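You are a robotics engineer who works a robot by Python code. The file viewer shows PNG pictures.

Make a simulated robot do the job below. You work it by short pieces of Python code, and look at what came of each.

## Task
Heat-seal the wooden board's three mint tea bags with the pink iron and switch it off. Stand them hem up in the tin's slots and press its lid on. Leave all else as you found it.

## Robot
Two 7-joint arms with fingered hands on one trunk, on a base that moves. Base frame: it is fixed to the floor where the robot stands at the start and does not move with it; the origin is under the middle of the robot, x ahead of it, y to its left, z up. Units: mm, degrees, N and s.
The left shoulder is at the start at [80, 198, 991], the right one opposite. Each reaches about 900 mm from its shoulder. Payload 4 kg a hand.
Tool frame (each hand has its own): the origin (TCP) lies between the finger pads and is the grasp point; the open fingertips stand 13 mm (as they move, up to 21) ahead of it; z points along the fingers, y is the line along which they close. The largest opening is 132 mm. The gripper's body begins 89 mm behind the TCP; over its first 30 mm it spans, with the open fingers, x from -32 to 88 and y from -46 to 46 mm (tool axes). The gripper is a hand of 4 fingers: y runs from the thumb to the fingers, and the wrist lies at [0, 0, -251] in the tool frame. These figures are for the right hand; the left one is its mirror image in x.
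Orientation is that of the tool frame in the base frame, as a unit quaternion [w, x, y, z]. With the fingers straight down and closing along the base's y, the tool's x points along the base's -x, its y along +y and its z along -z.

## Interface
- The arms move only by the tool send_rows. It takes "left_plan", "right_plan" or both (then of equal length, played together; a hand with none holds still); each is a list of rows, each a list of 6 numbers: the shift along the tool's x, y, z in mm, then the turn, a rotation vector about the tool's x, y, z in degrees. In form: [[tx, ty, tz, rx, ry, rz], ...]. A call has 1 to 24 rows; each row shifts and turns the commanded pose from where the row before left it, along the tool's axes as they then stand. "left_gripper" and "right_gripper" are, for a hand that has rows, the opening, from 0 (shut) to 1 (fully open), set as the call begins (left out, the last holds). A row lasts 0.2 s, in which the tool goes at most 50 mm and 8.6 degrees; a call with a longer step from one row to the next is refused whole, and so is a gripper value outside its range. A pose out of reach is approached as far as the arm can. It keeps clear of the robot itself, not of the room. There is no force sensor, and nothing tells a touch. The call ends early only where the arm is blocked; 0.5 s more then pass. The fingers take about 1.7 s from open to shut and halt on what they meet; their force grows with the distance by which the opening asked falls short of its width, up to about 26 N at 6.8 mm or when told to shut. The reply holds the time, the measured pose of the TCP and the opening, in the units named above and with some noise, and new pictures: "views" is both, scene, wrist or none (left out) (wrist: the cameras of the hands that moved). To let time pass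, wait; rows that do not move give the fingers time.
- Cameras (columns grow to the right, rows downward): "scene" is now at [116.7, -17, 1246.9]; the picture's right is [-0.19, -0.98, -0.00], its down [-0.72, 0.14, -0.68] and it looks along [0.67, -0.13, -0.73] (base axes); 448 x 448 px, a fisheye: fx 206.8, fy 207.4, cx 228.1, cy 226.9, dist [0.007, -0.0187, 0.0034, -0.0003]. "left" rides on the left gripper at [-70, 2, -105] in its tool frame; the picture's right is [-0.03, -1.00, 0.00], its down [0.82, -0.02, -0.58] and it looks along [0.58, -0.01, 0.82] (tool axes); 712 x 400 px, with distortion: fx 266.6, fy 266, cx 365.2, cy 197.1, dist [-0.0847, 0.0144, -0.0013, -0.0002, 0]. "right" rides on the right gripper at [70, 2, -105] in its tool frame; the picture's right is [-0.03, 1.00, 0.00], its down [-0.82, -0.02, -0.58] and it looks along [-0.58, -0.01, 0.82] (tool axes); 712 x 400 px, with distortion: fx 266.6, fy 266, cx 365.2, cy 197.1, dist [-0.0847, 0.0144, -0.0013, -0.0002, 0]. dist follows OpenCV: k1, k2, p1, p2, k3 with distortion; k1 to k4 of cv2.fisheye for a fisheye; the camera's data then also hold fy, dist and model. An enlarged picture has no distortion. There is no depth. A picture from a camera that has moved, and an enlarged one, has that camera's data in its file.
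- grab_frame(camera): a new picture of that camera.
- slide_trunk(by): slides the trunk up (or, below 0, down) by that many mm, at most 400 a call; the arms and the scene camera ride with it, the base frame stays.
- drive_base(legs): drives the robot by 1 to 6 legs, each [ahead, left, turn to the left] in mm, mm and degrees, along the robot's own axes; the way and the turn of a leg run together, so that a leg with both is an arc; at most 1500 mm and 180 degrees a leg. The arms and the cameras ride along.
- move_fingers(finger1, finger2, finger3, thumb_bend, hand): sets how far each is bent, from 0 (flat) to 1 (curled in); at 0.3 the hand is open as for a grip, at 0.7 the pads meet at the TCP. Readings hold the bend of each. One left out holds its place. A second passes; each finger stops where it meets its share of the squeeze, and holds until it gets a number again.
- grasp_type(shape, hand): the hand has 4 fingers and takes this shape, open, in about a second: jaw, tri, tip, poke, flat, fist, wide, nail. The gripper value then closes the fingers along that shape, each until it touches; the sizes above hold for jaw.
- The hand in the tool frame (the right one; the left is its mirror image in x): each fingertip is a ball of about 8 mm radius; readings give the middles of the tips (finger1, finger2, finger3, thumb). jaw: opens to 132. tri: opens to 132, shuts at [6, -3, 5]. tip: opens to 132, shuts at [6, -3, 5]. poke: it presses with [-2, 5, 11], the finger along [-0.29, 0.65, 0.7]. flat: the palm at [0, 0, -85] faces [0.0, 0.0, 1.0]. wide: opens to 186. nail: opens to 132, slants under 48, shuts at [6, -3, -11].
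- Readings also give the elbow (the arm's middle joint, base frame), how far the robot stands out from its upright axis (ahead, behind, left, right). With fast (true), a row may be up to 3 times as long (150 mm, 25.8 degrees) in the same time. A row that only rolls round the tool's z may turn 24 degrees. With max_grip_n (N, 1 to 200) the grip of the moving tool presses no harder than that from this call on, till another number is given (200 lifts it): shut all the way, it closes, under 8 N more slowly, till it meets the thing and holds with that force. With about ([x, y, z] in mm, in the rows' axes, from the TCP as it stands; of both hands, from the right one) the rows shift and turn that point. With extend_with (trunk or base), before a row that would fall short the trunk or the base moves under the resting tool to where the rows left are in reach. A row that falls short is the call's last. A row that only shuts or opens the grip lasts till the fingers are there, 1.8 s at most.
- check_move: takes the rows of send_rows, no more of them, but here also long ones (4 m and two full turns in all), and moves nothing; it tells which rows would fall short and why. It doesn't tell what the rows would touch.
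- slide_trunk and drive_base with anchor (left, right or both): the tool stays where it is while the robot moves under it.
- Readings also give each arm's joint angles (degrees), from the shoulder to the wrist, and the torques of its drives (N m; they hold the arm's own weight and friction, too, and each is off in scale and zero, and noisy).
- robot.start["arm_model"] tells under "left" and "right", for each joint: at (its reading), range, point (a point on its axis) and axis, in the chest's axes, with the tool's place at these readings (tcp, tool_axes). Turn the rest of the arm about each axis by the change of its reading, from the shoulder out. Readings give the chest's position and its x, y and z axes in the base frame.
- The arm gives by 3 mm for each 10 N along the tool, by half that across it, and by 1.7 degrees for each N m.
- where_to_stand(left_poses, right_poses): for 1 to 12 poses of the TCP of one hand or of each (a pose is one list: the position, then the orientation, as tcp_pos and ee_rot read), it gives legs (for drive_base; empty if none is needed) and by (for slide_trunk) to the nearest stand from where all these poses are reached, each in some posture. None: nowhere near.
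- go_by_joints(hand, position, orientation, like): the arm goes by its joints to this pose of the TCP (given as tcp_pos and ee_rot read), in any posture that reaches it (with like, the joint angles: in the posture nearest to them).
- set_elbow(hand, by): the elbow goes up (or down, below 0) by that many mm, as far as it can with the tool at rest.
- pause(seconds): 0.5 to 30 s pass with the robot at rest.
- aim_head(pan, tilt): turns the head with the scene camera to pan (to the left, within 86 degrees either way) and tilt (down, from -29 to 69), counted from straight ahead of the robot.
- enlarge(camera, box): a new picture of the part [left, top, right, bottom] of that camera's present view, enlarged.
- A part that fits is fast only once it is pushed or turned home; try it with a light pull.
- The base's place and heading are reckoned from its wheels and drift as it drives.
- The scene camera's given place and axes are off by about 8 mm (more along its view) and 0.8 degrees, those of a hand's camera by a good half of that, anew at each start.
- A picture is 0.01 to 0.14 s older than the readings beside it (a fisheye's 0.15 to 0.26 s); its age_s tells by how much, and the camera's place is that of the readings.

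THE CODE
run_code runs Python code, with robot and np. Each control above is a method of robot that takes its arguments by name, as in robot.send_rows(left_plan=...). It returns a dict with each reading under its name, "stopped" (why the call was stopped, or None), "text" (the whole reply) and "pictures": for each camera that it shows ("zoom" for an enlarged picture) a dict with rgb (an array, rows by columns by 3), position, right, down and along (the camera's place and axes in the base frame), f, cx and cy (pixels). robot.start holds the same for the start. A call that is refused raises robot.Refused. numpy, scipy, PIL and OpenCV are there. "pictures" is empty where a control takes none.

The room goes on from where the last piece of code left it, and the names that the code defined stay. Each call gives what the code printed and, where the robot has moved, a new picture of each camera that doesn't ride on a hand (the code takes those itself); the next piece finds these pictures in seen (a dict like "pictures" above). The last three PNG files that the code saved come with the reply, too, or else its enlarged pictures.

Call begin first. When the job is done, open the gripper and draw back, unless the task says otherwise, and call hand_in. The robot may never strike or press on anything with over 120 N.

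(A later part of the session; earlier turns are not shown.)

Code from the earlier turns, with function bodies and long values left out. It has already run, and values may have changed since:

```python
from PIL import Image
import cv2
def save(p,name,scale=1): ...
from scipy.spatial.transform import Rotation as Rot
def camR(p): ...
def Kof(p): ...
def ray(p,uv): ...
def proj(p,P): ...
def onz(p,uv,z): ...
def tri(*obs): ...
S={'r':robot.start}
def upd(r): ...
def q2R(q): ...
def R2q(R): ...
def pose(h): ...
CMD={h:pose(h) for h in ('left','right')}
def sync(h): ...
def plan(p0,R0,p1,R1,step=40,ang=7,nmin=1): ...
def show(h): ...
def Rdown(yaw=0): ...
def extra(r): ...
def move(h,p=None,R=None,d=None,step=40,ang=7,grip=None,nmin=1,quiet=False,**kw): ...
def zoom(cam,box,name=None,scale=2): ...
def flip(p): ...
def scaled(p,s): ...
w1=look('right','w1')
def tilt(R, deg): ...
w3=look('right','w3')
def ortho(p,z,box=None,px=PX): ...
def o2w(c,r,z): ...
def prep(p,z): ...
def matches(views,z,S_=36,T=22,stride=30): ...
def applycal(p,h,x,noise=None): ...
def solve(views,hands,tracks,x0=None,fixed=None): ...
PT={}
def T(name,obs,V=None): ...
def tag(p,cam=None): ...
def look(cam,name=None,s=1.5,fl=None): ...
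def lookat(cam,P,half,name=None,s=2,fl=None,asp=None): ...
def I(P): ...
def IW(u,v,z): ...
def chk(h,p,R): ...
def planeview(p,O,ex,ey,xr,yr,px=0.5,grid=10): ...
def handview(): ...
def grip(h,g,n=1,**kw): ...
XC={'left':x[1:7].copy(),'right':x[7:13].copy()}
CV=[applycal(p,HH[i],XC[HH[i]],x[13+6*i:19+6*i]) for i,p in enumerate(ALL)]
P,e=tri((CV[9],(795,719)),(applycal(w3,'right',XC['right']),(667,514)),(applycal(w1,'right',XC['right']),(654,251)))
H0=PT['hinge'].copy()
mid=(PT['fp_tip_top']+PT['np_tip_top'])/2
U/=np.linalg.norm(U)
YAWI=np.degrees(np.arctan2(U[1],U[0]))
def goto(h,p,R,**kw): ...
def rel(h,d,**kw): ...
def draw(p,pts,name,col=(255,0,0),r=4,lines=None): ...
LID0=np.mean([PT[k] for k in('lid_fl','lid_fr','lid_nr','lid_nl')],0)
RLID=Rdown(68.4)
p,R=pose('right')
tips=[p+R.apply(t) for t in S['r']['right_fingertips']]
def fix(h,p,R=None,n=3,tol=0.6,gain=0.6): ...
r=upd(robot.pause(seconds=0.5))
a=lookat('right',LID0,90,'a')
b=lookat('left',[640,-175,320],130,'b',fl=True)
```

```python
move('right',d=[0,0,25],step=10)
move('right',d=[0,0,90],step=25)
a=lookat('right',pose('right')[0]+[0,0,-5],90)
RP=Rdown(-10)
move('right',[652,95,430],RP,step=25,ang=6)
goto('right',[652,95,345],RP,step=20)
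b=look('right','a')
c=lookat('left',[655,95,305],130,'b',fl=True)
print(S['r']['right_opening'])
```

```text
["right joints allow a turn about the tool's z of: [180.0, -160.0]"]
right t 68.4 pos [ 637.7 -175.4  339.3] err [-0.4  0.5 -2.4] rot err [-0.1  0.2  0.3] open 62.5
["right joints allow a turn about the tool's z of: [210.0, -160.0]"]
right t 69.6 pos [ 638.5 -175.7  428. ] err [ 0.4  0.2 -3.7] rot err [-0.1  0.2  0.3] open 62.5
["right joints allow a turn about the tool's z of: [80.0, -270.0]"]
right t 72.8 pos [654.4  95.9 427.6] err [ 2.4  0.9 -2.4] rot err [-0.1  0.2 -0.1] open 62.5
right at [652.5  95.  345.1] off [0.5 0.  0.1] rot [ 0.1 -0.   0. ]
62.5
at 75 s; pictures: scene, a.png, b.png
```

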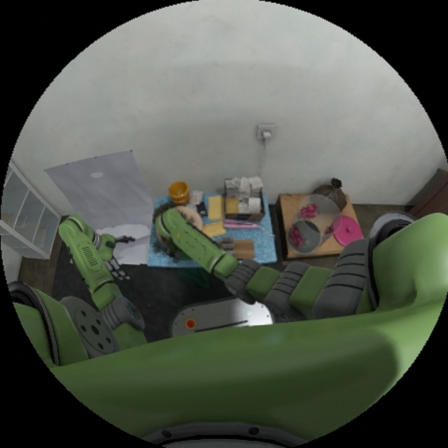

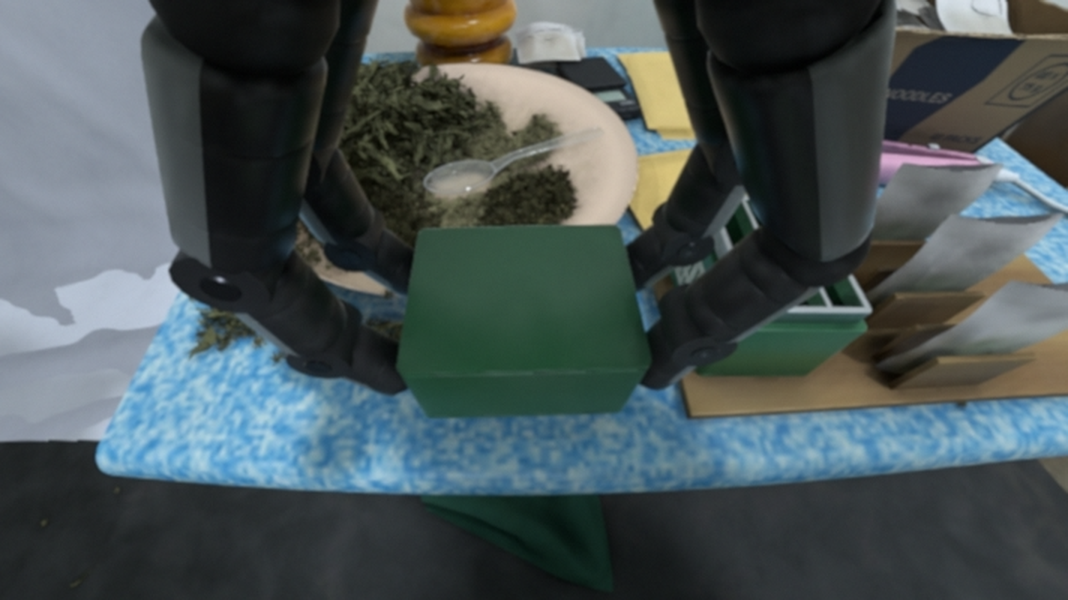

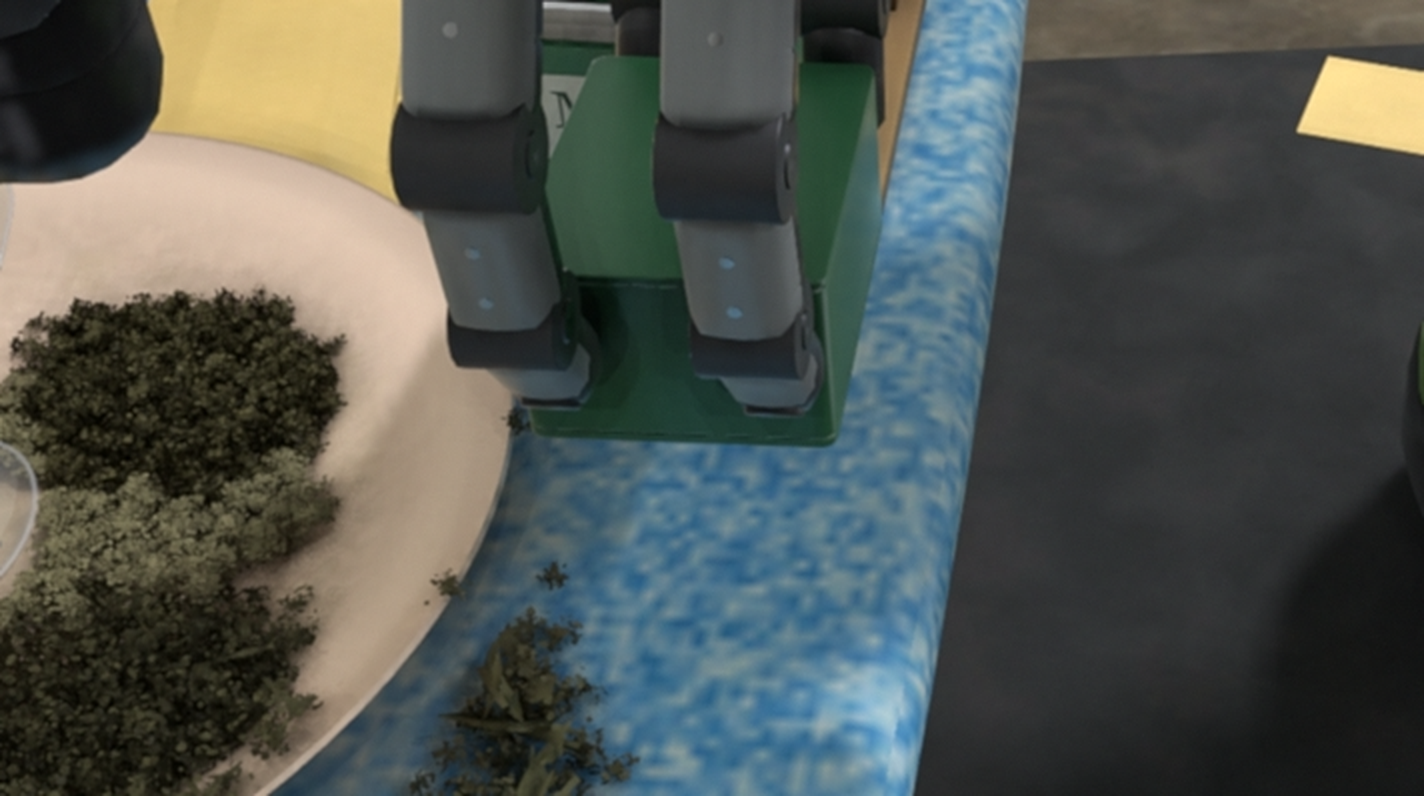

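```python
print(tri((CV[12],(460,380)),(c,(447,585))),tri((CV[12],(433,402)),(c,(552,575))))
for z in (295,305,315):
    print(z,[onz(c,uv,z) for uv in [(511,440),(495,510),(400,205)]],[onz(CV[12],uv,z) for uv in [(430,382),(520,364),(620,305)]])
```

```text
(array([698.6, 112.7, 272. ]), array([7.2, 7.2])) (array([685.1, 119.8, 278.8]), array([0.1, 0.1]))
295 [array([692.1, 100. , 295. ]), array([693.1, 118.7, 295. ]), array([722.9,  20.7, 295. ])] [array([691. , 115.6, 295. ]), array([692.5,  85.6, 295. ]), array([707. ,  50.2, 295. ])]
305 [array([689.5, 111.5, 305. ]), array([690.5, 129.5, 305. ]), array([719.2,  35.2, 305. ])] [array([690.4, 112.8, 305. ]), array([691.8,  83.9, 305. ]), array([705.8,  49.8, 305. ])]
315 [array([687., 123., 315.]), array([687.9, 140.3, 315. ]), array([715.5,  49.7, 315. ])] [array([689.8, 110.1, 315. ]), array([691.1,  82.3, 315. ]), array([704.7,  49.4, 315. ])]
at 75 s; pictures: none, as the robot has not moved
```

```python
goto('right',[651,95,318],RP,step=10)
c1=lookat('left',[652,125,285],50,'a',fl=True)
for i in range(3):
    move('right',d=[0,0,-2.6],step=3);print(S['r']['right_joint torques'])
c2=lookat('left',[652,125,285],50,'b',fl=True)
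```

```text
right at [650.8  94.4 318.1] off [-0.2 -0.6  0.1] rot [ 0.1 -0.   0. ]
["right joints allow a turn about the tool's z of: [60.0, -280.0]"]
right t 78.8 pos [652.1  94.8 315.4] err [ 1.3  0.3 -2.9] rot err [0.1 0.1 0. ] open 62.5
[-0.07, 13.35, 10.06, 6.13, -0.01, 0.03, -0.01]
["right joints allow a turn about the tool's z of: [60.0, -280.0]"]
right t 79.4 pos [650.   95.  313.4] err [-0.8  0.5 -2.3] rot err [ 0. -0.  0.] open 62.5
[0.3, 13.92, 10.51, 5.95, 0.03, 0.0, 0.0]
["right joints allow a turn about the tool's z of: [60.0, -280.0]"]
right t 79.9 pos [650.2  94.5 310.8] err [-0.6 -0.  -2.3] rot err [ 0. -0.  0.] open 62.5
[-0.04, 13.83, 10.01, 5.77, 0.06, -0.01, 0.01]
at 80 s; pictures: scene, a.png, b.png
```

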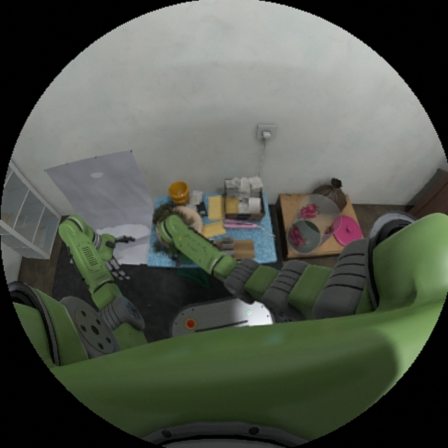

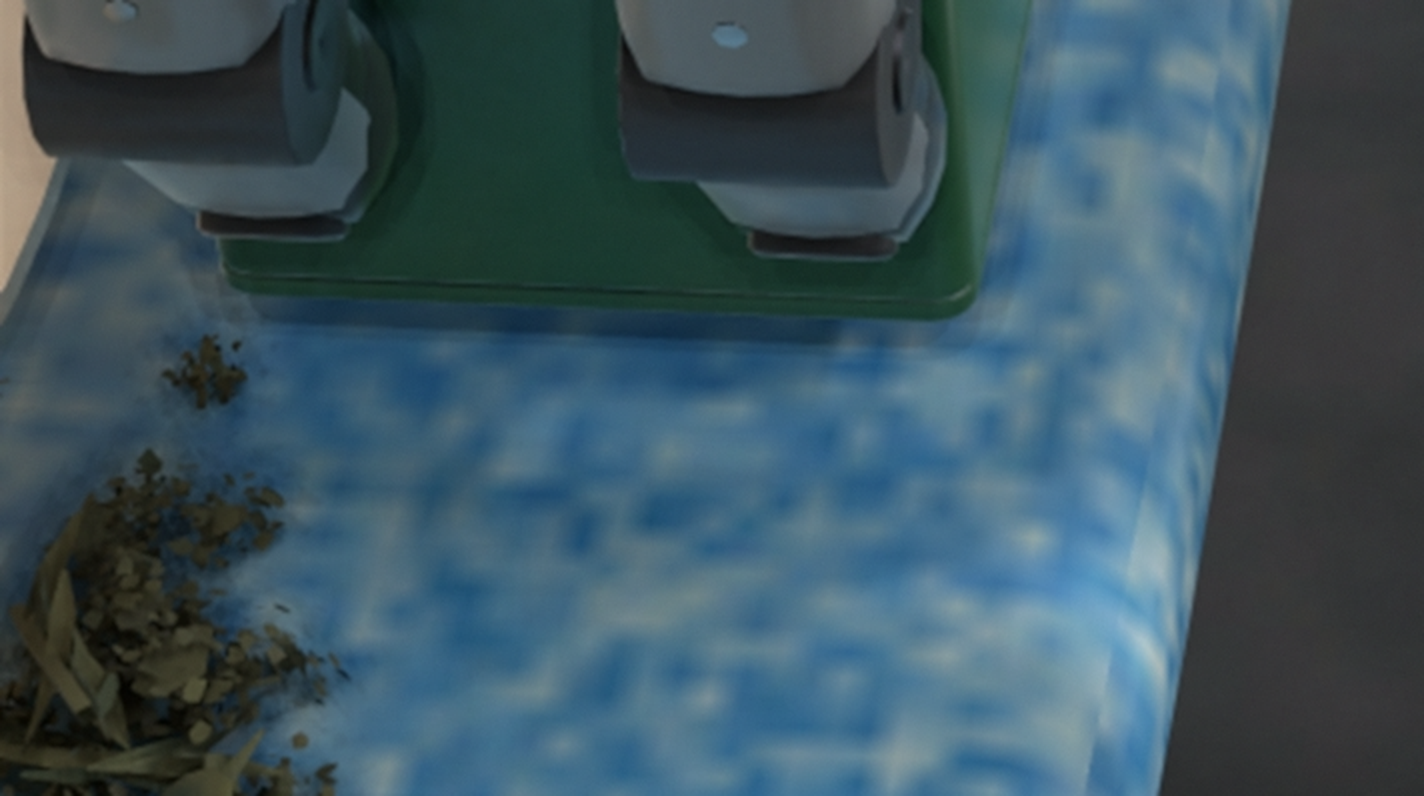

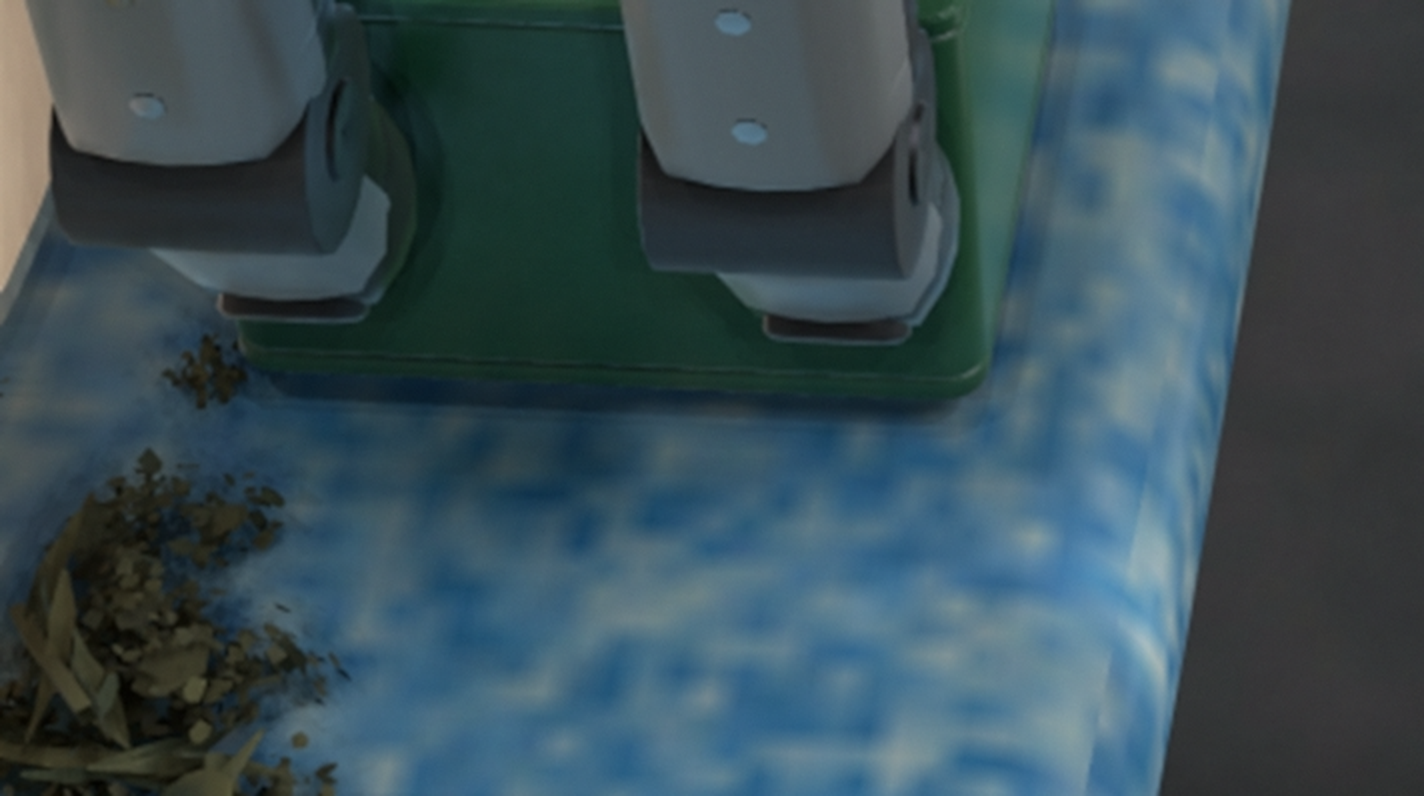

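```python
move('right',d=[0,0,-1.5],step=3);print(S['r']['right_joint torques'])
c3=lookat('left',[652,125,285],50,'a',fl=True)
grip('right',0.62)
c4=lookat('left',[652,125,285],50,'b',fl=True)
move('right',d=[0,0,40],step=15)
move('right',d=[0,0,80],step=30)
lidp=lookat('right',[652,95,300],120,'c')
```

```text
["right joints allow a turn about the tool's z of: [60.0, -280.0]"]
right t 80.5 pos [651.2  94.5 309.3] err [ 0.4 -0.  -2.3] rot err [ 0.1 -0.2  0. ] open 62.6
[0.44, 12.8, 10.32, 5.94, 0.03, 0.07, -0.03]
open 81.0 bend [0.46, 0.45, 0.45, 0.46] [[17.9, 48.3, 4.4], [-17.7, 48.7, 4.7], [-18.1, -48.7, 6.1], [17.8, -48.2, 4.8]] []
["right joints allow a turn about the tool's z of: [70.0, -280.0]"]
right t 83.0 pos [650.3  94.1 348.3] err [-0.5 -0.4 -3.3] rot err [ 0.1 -0.2  0. ] open 81.2
["right joints allow a turn about the tool's z of: [80.0, -270.0]"]
right t 84.0 pos [650.2  95.5 428.9] err [-0.6  1.  -2.7] rot err [ 0.2 -0.4  0. ] open 81.2
at 84 s; pictures: scene, a.png, b.png, c.png
```

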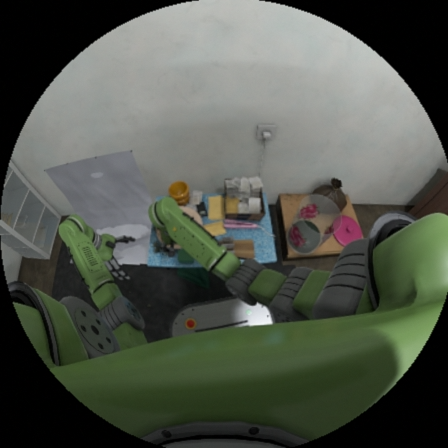

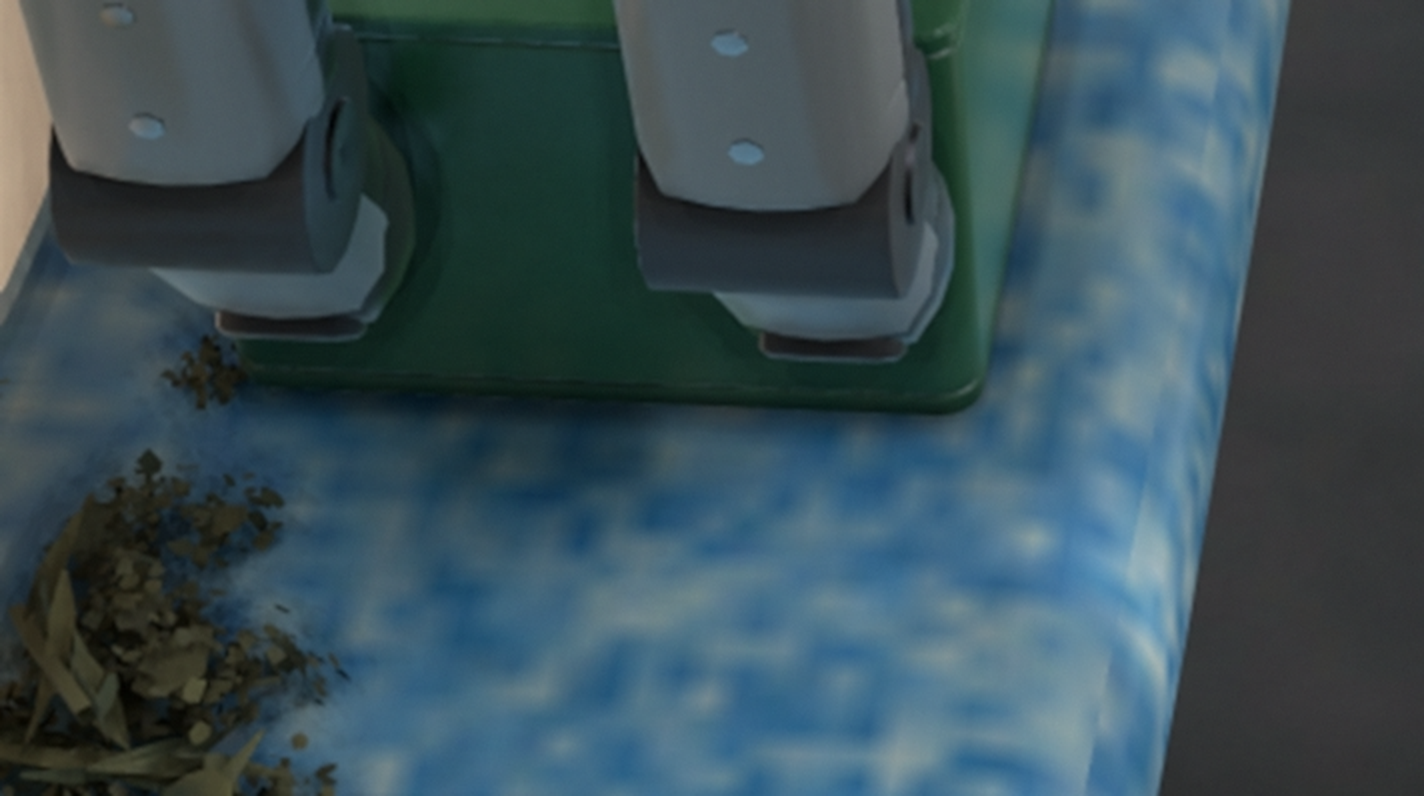

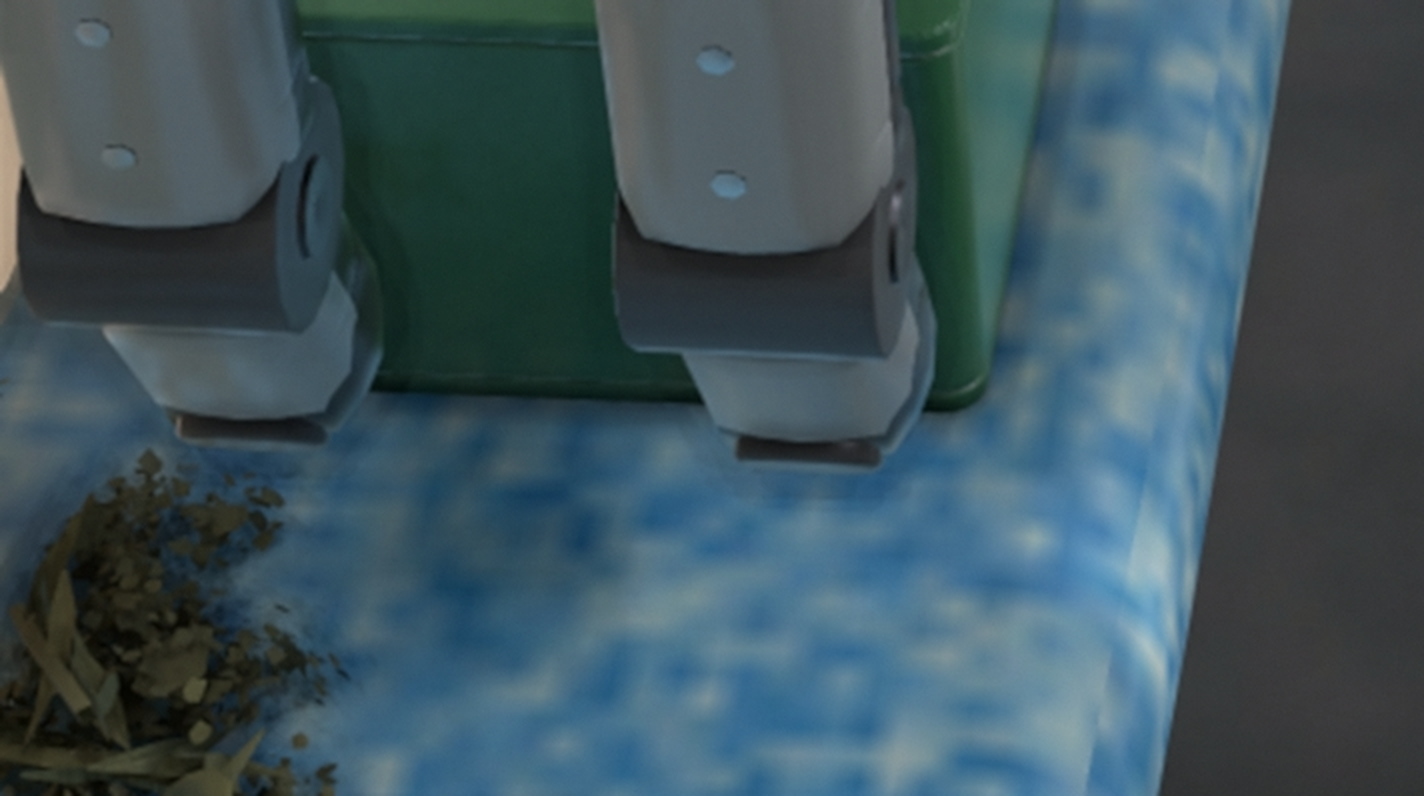

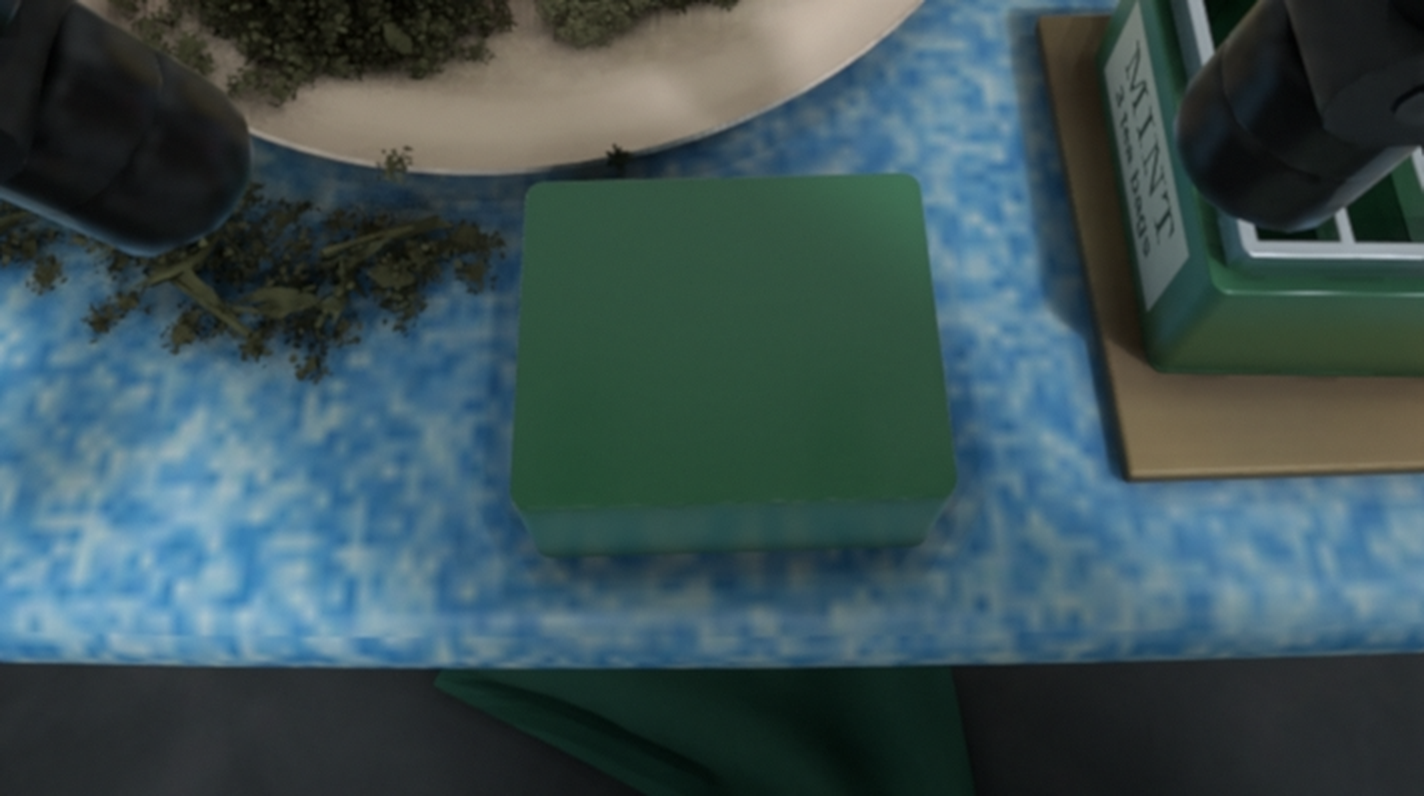

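```python
move('right',[660,-150,450],Rdown(60))
RD=Rdown(YAWI+90)
move('right',IW(85,-60,440),RD)
r=upd(robot.move_fingers(finger1=0.66,thumb_bend=0.66,finger2=0.9,finger3=0.9,hand='right'))
r=upd(robot.pause(seconds=1));print(r['right_bend'],r['right_fingertips'])
RO=tilt(Rdown(YAWI),20)
chk('left',IW(290,-20,430),RO)
```

```text
["right joints allow a turn about the tool's z of: [200.0, -170.0]"]
right t 86.7 pos [ 660.5 -149.6  447.6] err [ 0.5  0.4 -2.4] rot err [0.3 0.  0. ] open 81.2
["right joints allow a turn about the tool's z of: [290.0, -60.0]"]
right t 90.1 pos [ 707.1 -148.9  438.2] err [ 0.3 -0.6 -1.8] rot err [-0.3  0.3  0.1] open 81.2
[0.63, 0.72, 0.72, 0.66] [[17.4, 18.6, 5.9], [-17.8, 8.7, -3.0], [-17.9, -9.0, -2.7], [17.7, -14.9, 5.6]]
every row is in reach
left fingertips at the last pose, as now bent (base frame): [[739.0, 72.0, 419.0], [729.0, 40.0, 431.0], [871.0, -4.0, 431.0], [881.0, 28.0, 419.0]]
at 92 s; pictures: scene
```

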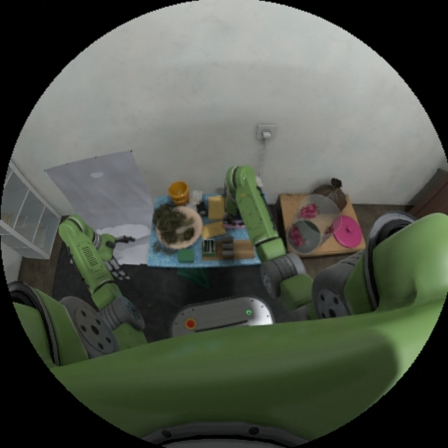

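```python
move('left',IW(290,-20,430),RO)
BA=(PT['board_fl']-PT['board_fr'])*[1,1,0];BA/=np.linalg.norm(BA);BB=np.array([BA[1],-BA[0],0]);B0=PT['board_fr']*[1,1,0]
YAWB=np.degrees(np.arctan2(BA[1],BA[0]));print(YAWB)
def B(P): return np.array([(P-B0)@BA,(P-B0)@BB,P[2]])
def BW(a,b,z): return B0+a*BA+b*BB+np.array([0,0,z])
ft=np.array(S['r']['right_fingertips']);DP=(ft[0]+ft[3])/2;print(DP)
def Rdrag(yaw,lean,pitch=2.5):
    # tool +y points to the hinge; the thumb (tip side, -y) goes a little lower
    return Rdown(yaw+90)*Rot.from_euler('y',lean,degrees=True)*Rot.from_euler('x',-pitch,degrees=True)
R=Rdrag(YAWI,12);print(R.apply(ft[0]-DP),R.apply(ft[3]-DP),R.apply(ft[1]-DP))
tgt=IW(67,-12,345)
move('right',IW(67,-30,420)-R.apply(DP),R)
goto('right',tgt-R.apply(DP),R,step=15)
a=lookat('left',IW(80,0,330),110,'a',fl=True)
b=look('right','b',fl=False)
```

```text
["left joints allow a turn about the tool's z of: [120.0, -220.0]"]
left t 94.6 pos [806.5  34.8 431.8] err [ 1.2 -1.1  1.8] rot err [ 0.3  0.2 -0.2] open 131.6
80.38951670162083
[18.  -0.2  5.3]
[ -4.2 -14.1   1. ] [ 4.2 14.1 -1. ] [-37.3   5.7   1.7]
["right joints allow a turn about the tool's z of: [280.0, -70.0]"]
right t 95.4 pos [ 712.1 -169.3  419. ] err [-0.2 -0.6 -2.4] rot err [-0.2 -0.1  0. ] open 14.5
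right at [ 730.1 -173.9  346.3] off [ 0.6  0.1 -0.1] rot [-0.  -0.1  0. ]
at 98 s; pictures: scene, a.png, b.png
```

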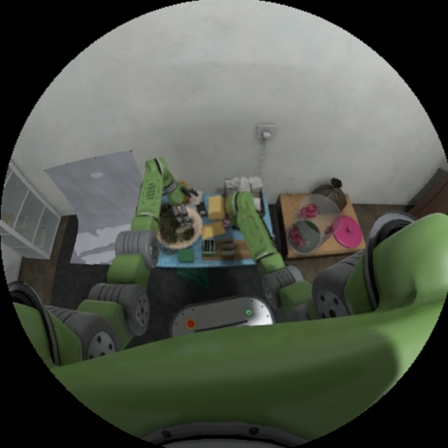

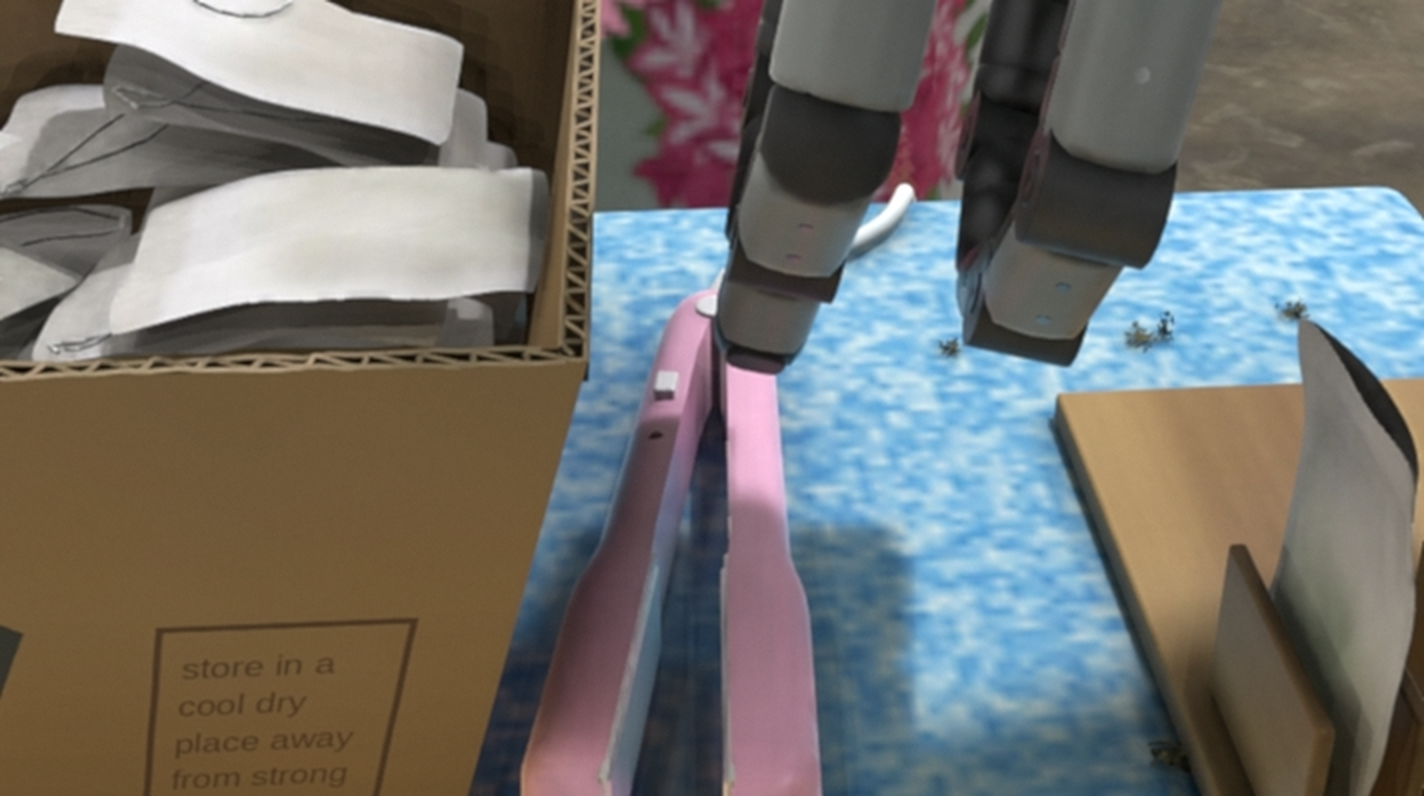

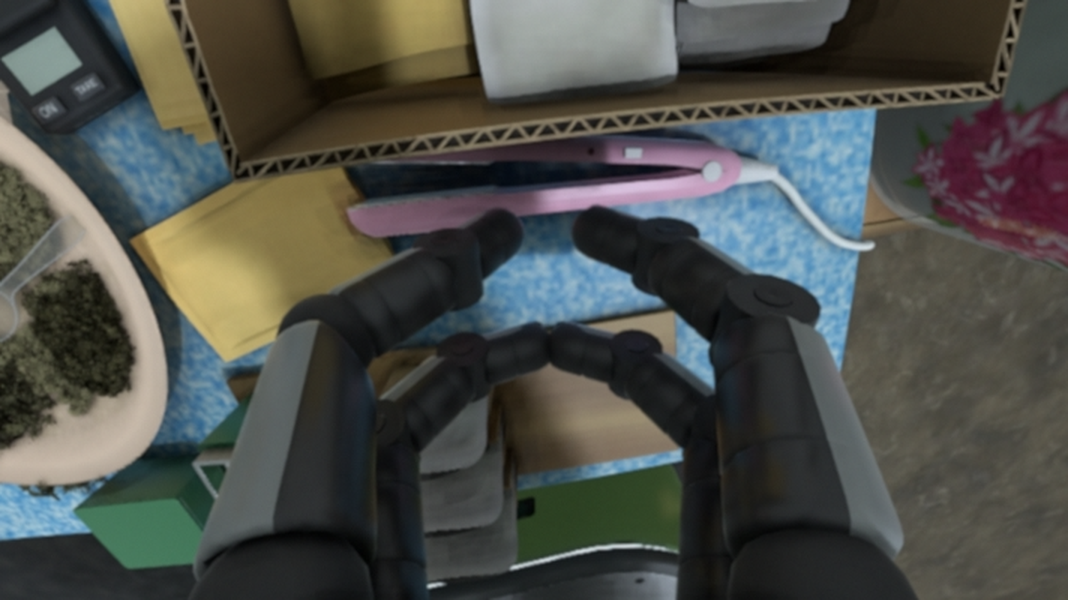

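```python
goto('right',IW(67,0,311)-R.apply(DP),R,step=8)
print(S['r']['right_fingertips'],S['r']['right_joint torques'])
a=lookat('left',IW(80,0,315),70,'a',fl=True)
b=lookat('right',IW(67,0,301),100,'b',fl=False)
```

```text
right at [ 741.  -177.3  312.9] off [0.  0.2 0.5] rot [0. 0. 0.]
[[18.3, 14.6, 5.0], [-18.1, 5.8, -3.9], [-17.7, -6.8, -3.6], [17.7, -14.9, 5.6]] [-0.47, 9.41, 10.88, 6.29, -0.09, -0.29, 0.02]
at 100 s; pictures: scene, a.png, b.png
```

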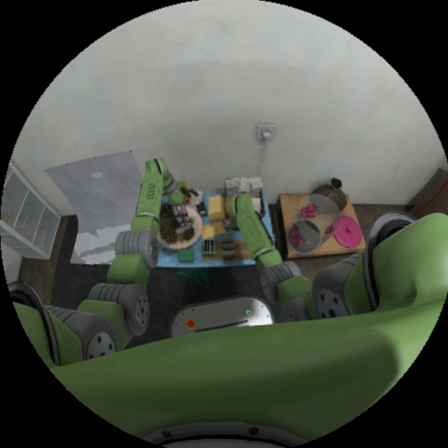

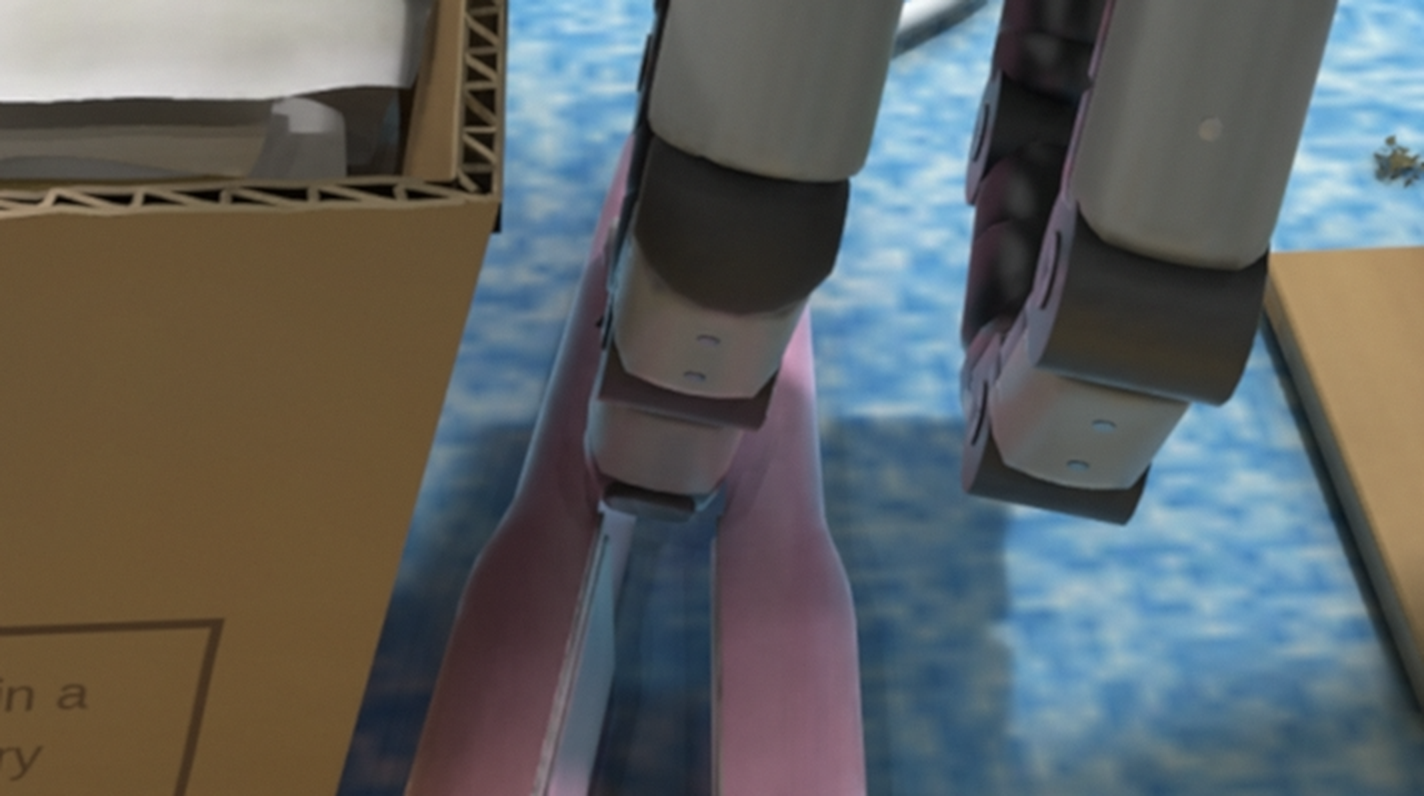

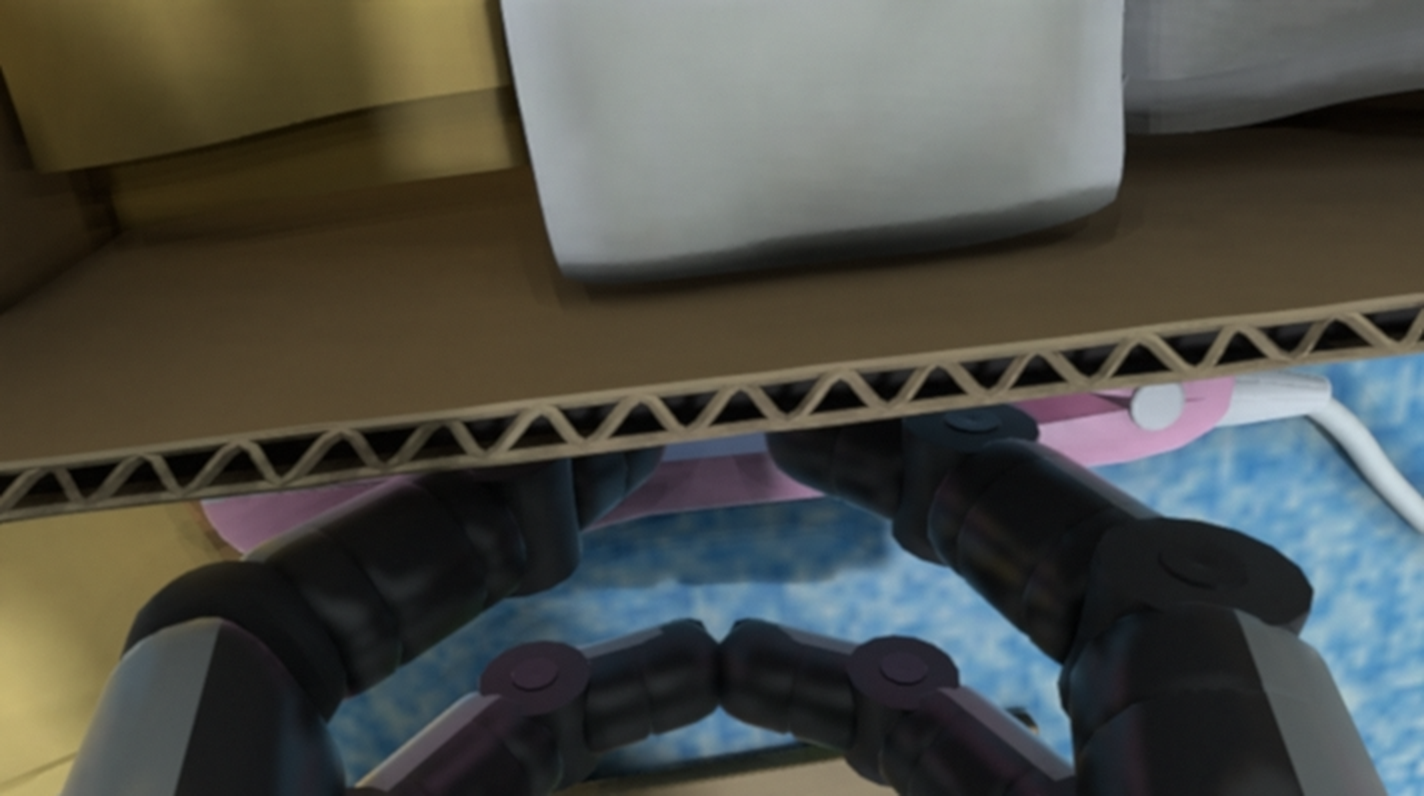

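```python
def stat(h='right'):
    r=S['r'];p,Rm=pose(h);print('pos',p,'err',p-CMD[h][0],'tips',np.array(r[h+'_fingertips']).round(1).tolist(),'tq',r[h+'_joint torques'],'open',r[h+'_opening'])
for i in range(4):
    move('right',d=[0,0,-1.6],quiet=True);stat()
a=lookat('left',IW(80,0,315),70,'a',fl=True)
```

```text
pos [ 742.1 -178.1  309.6] err [ 1.1 -0.6 -1.2] tips [[17.7, 14.1, 4.6], [-18.1, 5.8, -3.9], [-17.7, -6.8, -3.6], [17.7, -14.9, 5.6]] tq [0.24, 9.27, 9.94, 5.78, -0.09, -0.33, 0.06] open 13.8
pos [ 742.  -178.   309.4] err [ 1.  -0.5  0.2] tips [[17.7, 14.1, 4.6], [-18.1, 5.8, -3.9], [-17.7, -6.8, -3.6], [17.7, -14.9, 5.6]] tq [-0.19, 7.94, 9.05, 4.81, 0.04, -0.02, 0.06] open 13.8
pos [ 743.1 -177.6  310.1] err [ 2.1 -0.1  2.5] tips [[17.4, 14.8, 5.6], [-18.1, 5.8, -3.9], [-17.7, -6.8, -3.6], [17.8, -13.8, 4.6]] tq [-0.05, 7.67, 7.77, 4.04, 0.2, -0.09, 0.0] open 14.5
pos [ 742.4 -178.   310. ] err [ 1.4 -0.5  4. ] tips [[17.7, 13.7, 5.3], [-18.1, 5.8, -3.9], [-17.7, -6.8, -3.6], [18.5, -15.5, 5.0]] tq [-1.1, 7.35, 7.26, 3.18, 0.85, -0.14, -0.07] open 13.5
at 102 s; pictures: scene, a.png
```

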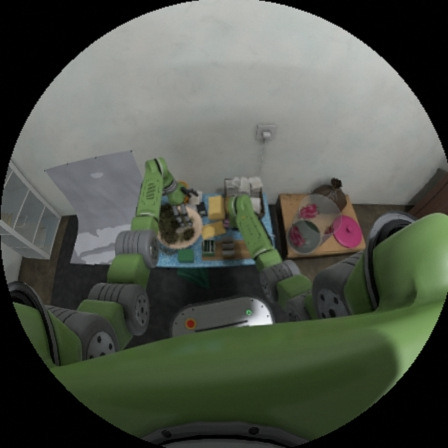

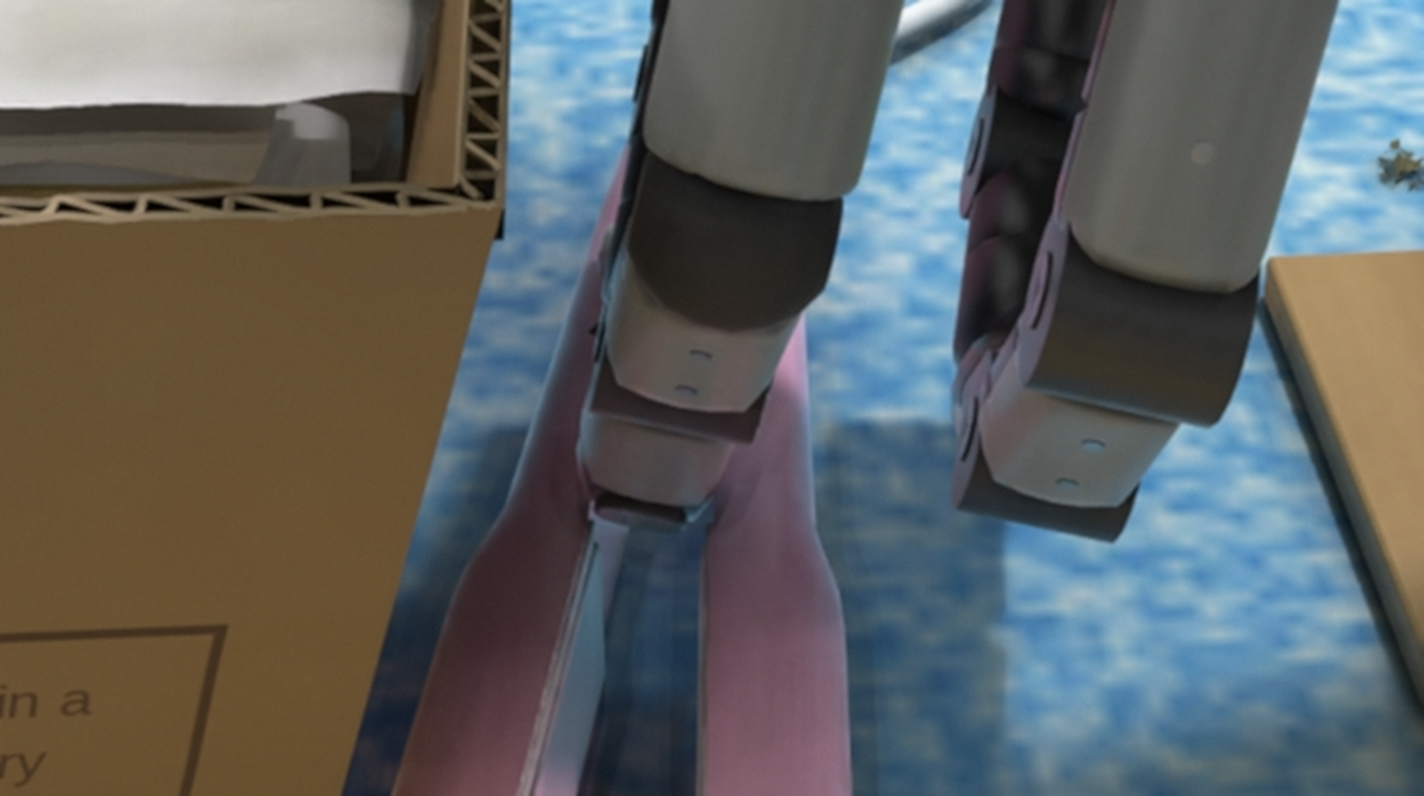

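```python
move('right',d=[0,0,2.8],quiet=True);stat()
D0=CMD['right'][0]+CMD['right'][1].apply(DP);print(I(D0),B(D0))
D1=BW(B(D0)[0],34,D0[2])
def dragto(f,dz=0):
    Rr=Rdrag(YAWI+(YAWB-YAWI)*f,12-20*max(0,f-0.25)/0.75,2.5)
    P=D0+(D1-D0)*f+np.array([0,0,dz])
    move('right',P-Rr.apply(DP),Rr,step=2.5,ang=1.2,quiet=True);stat()
dragto(0.28)
a=lookat('left',IW(80,-15,305),100,'a',fl=True)
b=lookat('right',IW(67,-10,301),120,'b',fl=False)
```

```text
pos [ 742.7 -177.7  310.3] err [ 1.7 -0.2  1.5] tips [[17.7, 13.7, 5.3], [-18.1, 5.8, -3.9], [-17.7, -6.8, -3.6], [18.5, -15.5, 5.0]] tq [0.08, 7.38, 7.87, 3.52, 0.45, 0.31, -0.07] open 13.0
[ 67.    0.  307.4] [ 53.3  75.6 307.4]
pos [ 731.9 -175.9  309.2] err [2.6 0.4 0.1] tips [[18.9, 16.4, 4.5], [-18.1, 5.8, -3.9], [-17.7, -6.8, -3.6], [17.8, -14.3, 5.3]] tq [-0.04, 7.59, 8.04, 4.11, 0.12, 0.39, -0.02] open 14.3
at 104 s; pictures: scene, a.png, b.png
```

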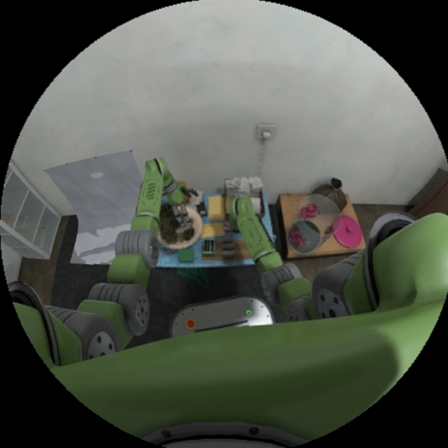

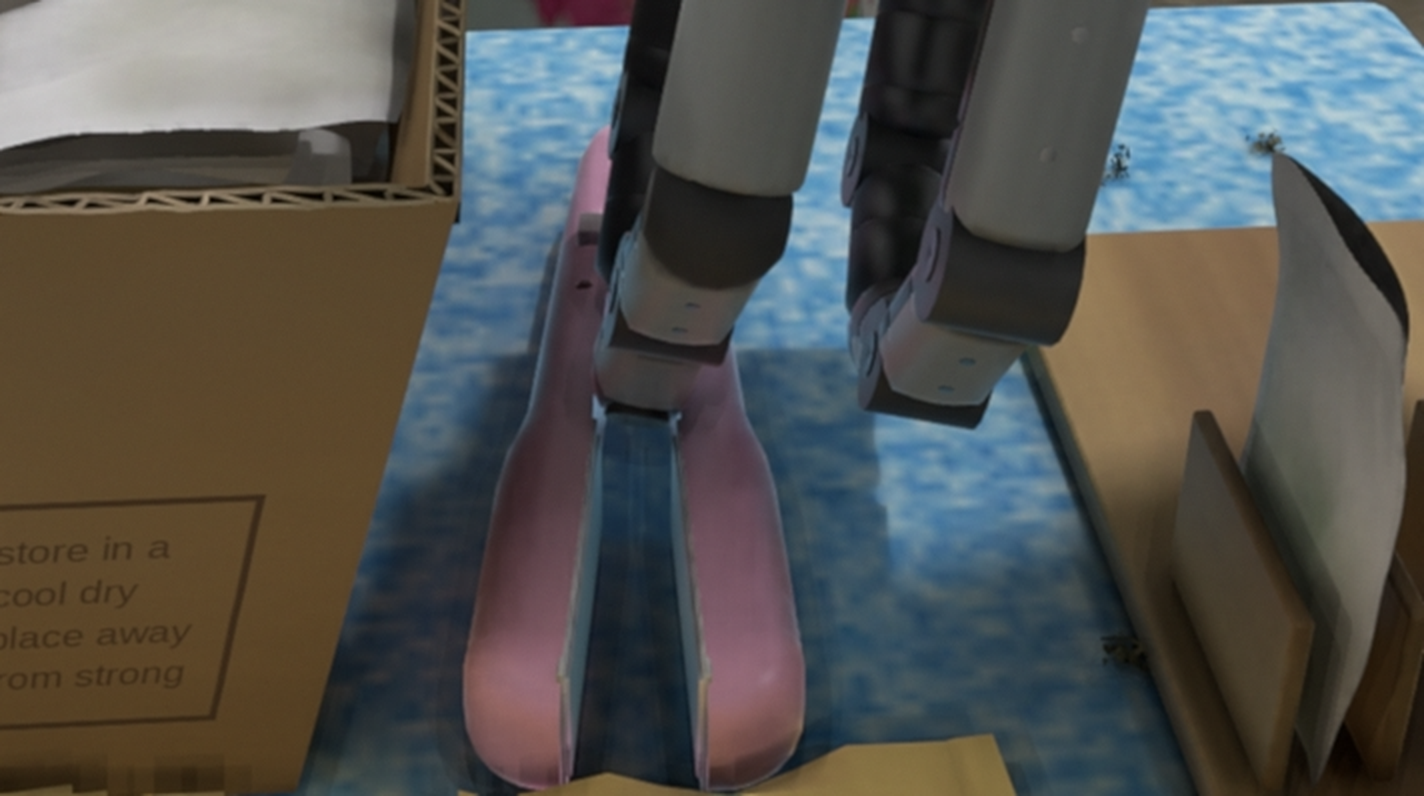

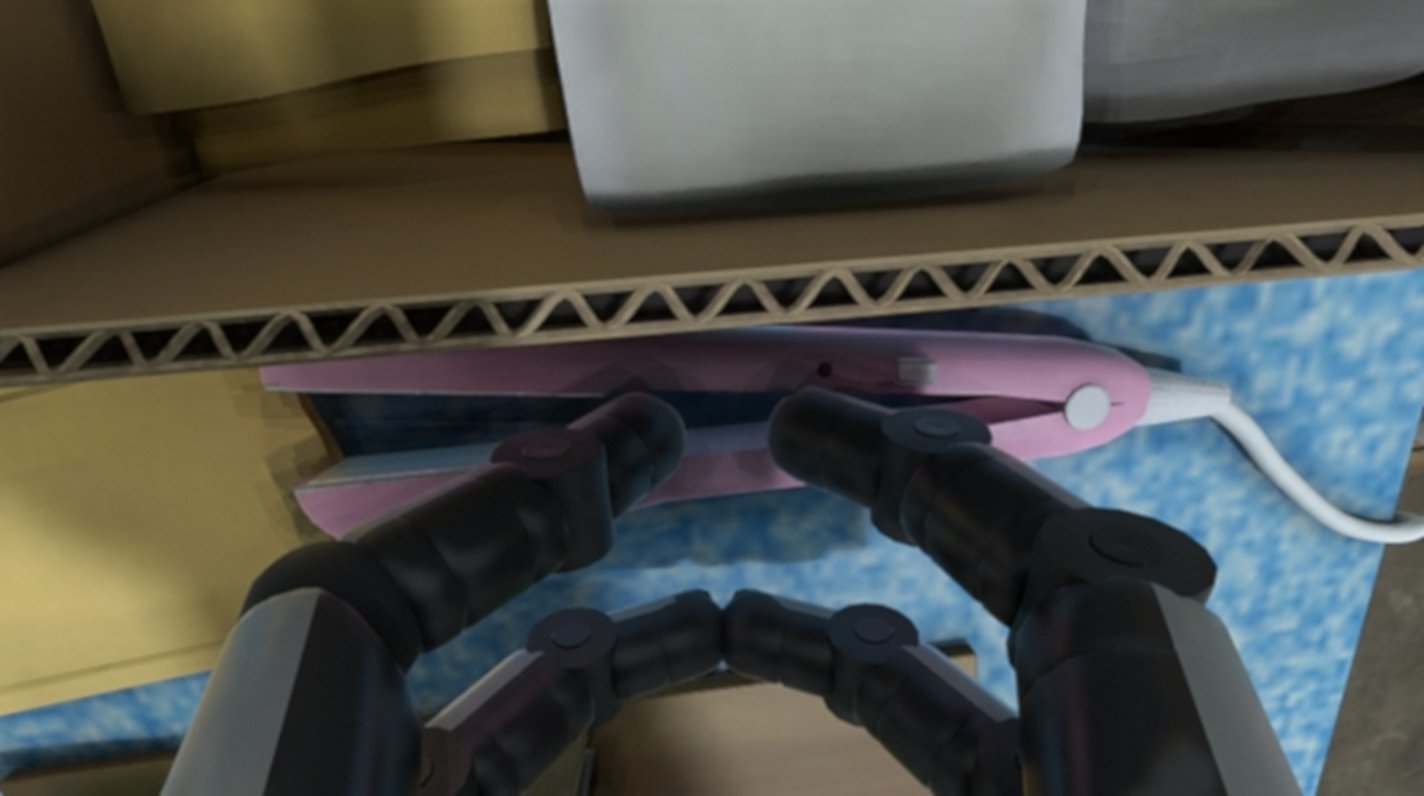

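```python
dragto(0.65)
a=lookat('left',IW(80,-25,305),100,'a',fl=True)
b=lookat('right',IW(67,-25,301),120,'b',fl=False)
```

```text
pos [ 716.1 -176.   312.1] err [ 1.6 -1.3 -0.2] tips [[18.2, 14.9, 4.5], [-18.1, 5.8, -3.9], [-17.7, -6.8, -3.6], [17.4, -14.8, 5.3]] tq [-0.1, 9.34, 9.47, 4.74, 0.21, 0.28, -0.03] open 15.0
at 107 s; pictures: scene, a.png, b.png
```

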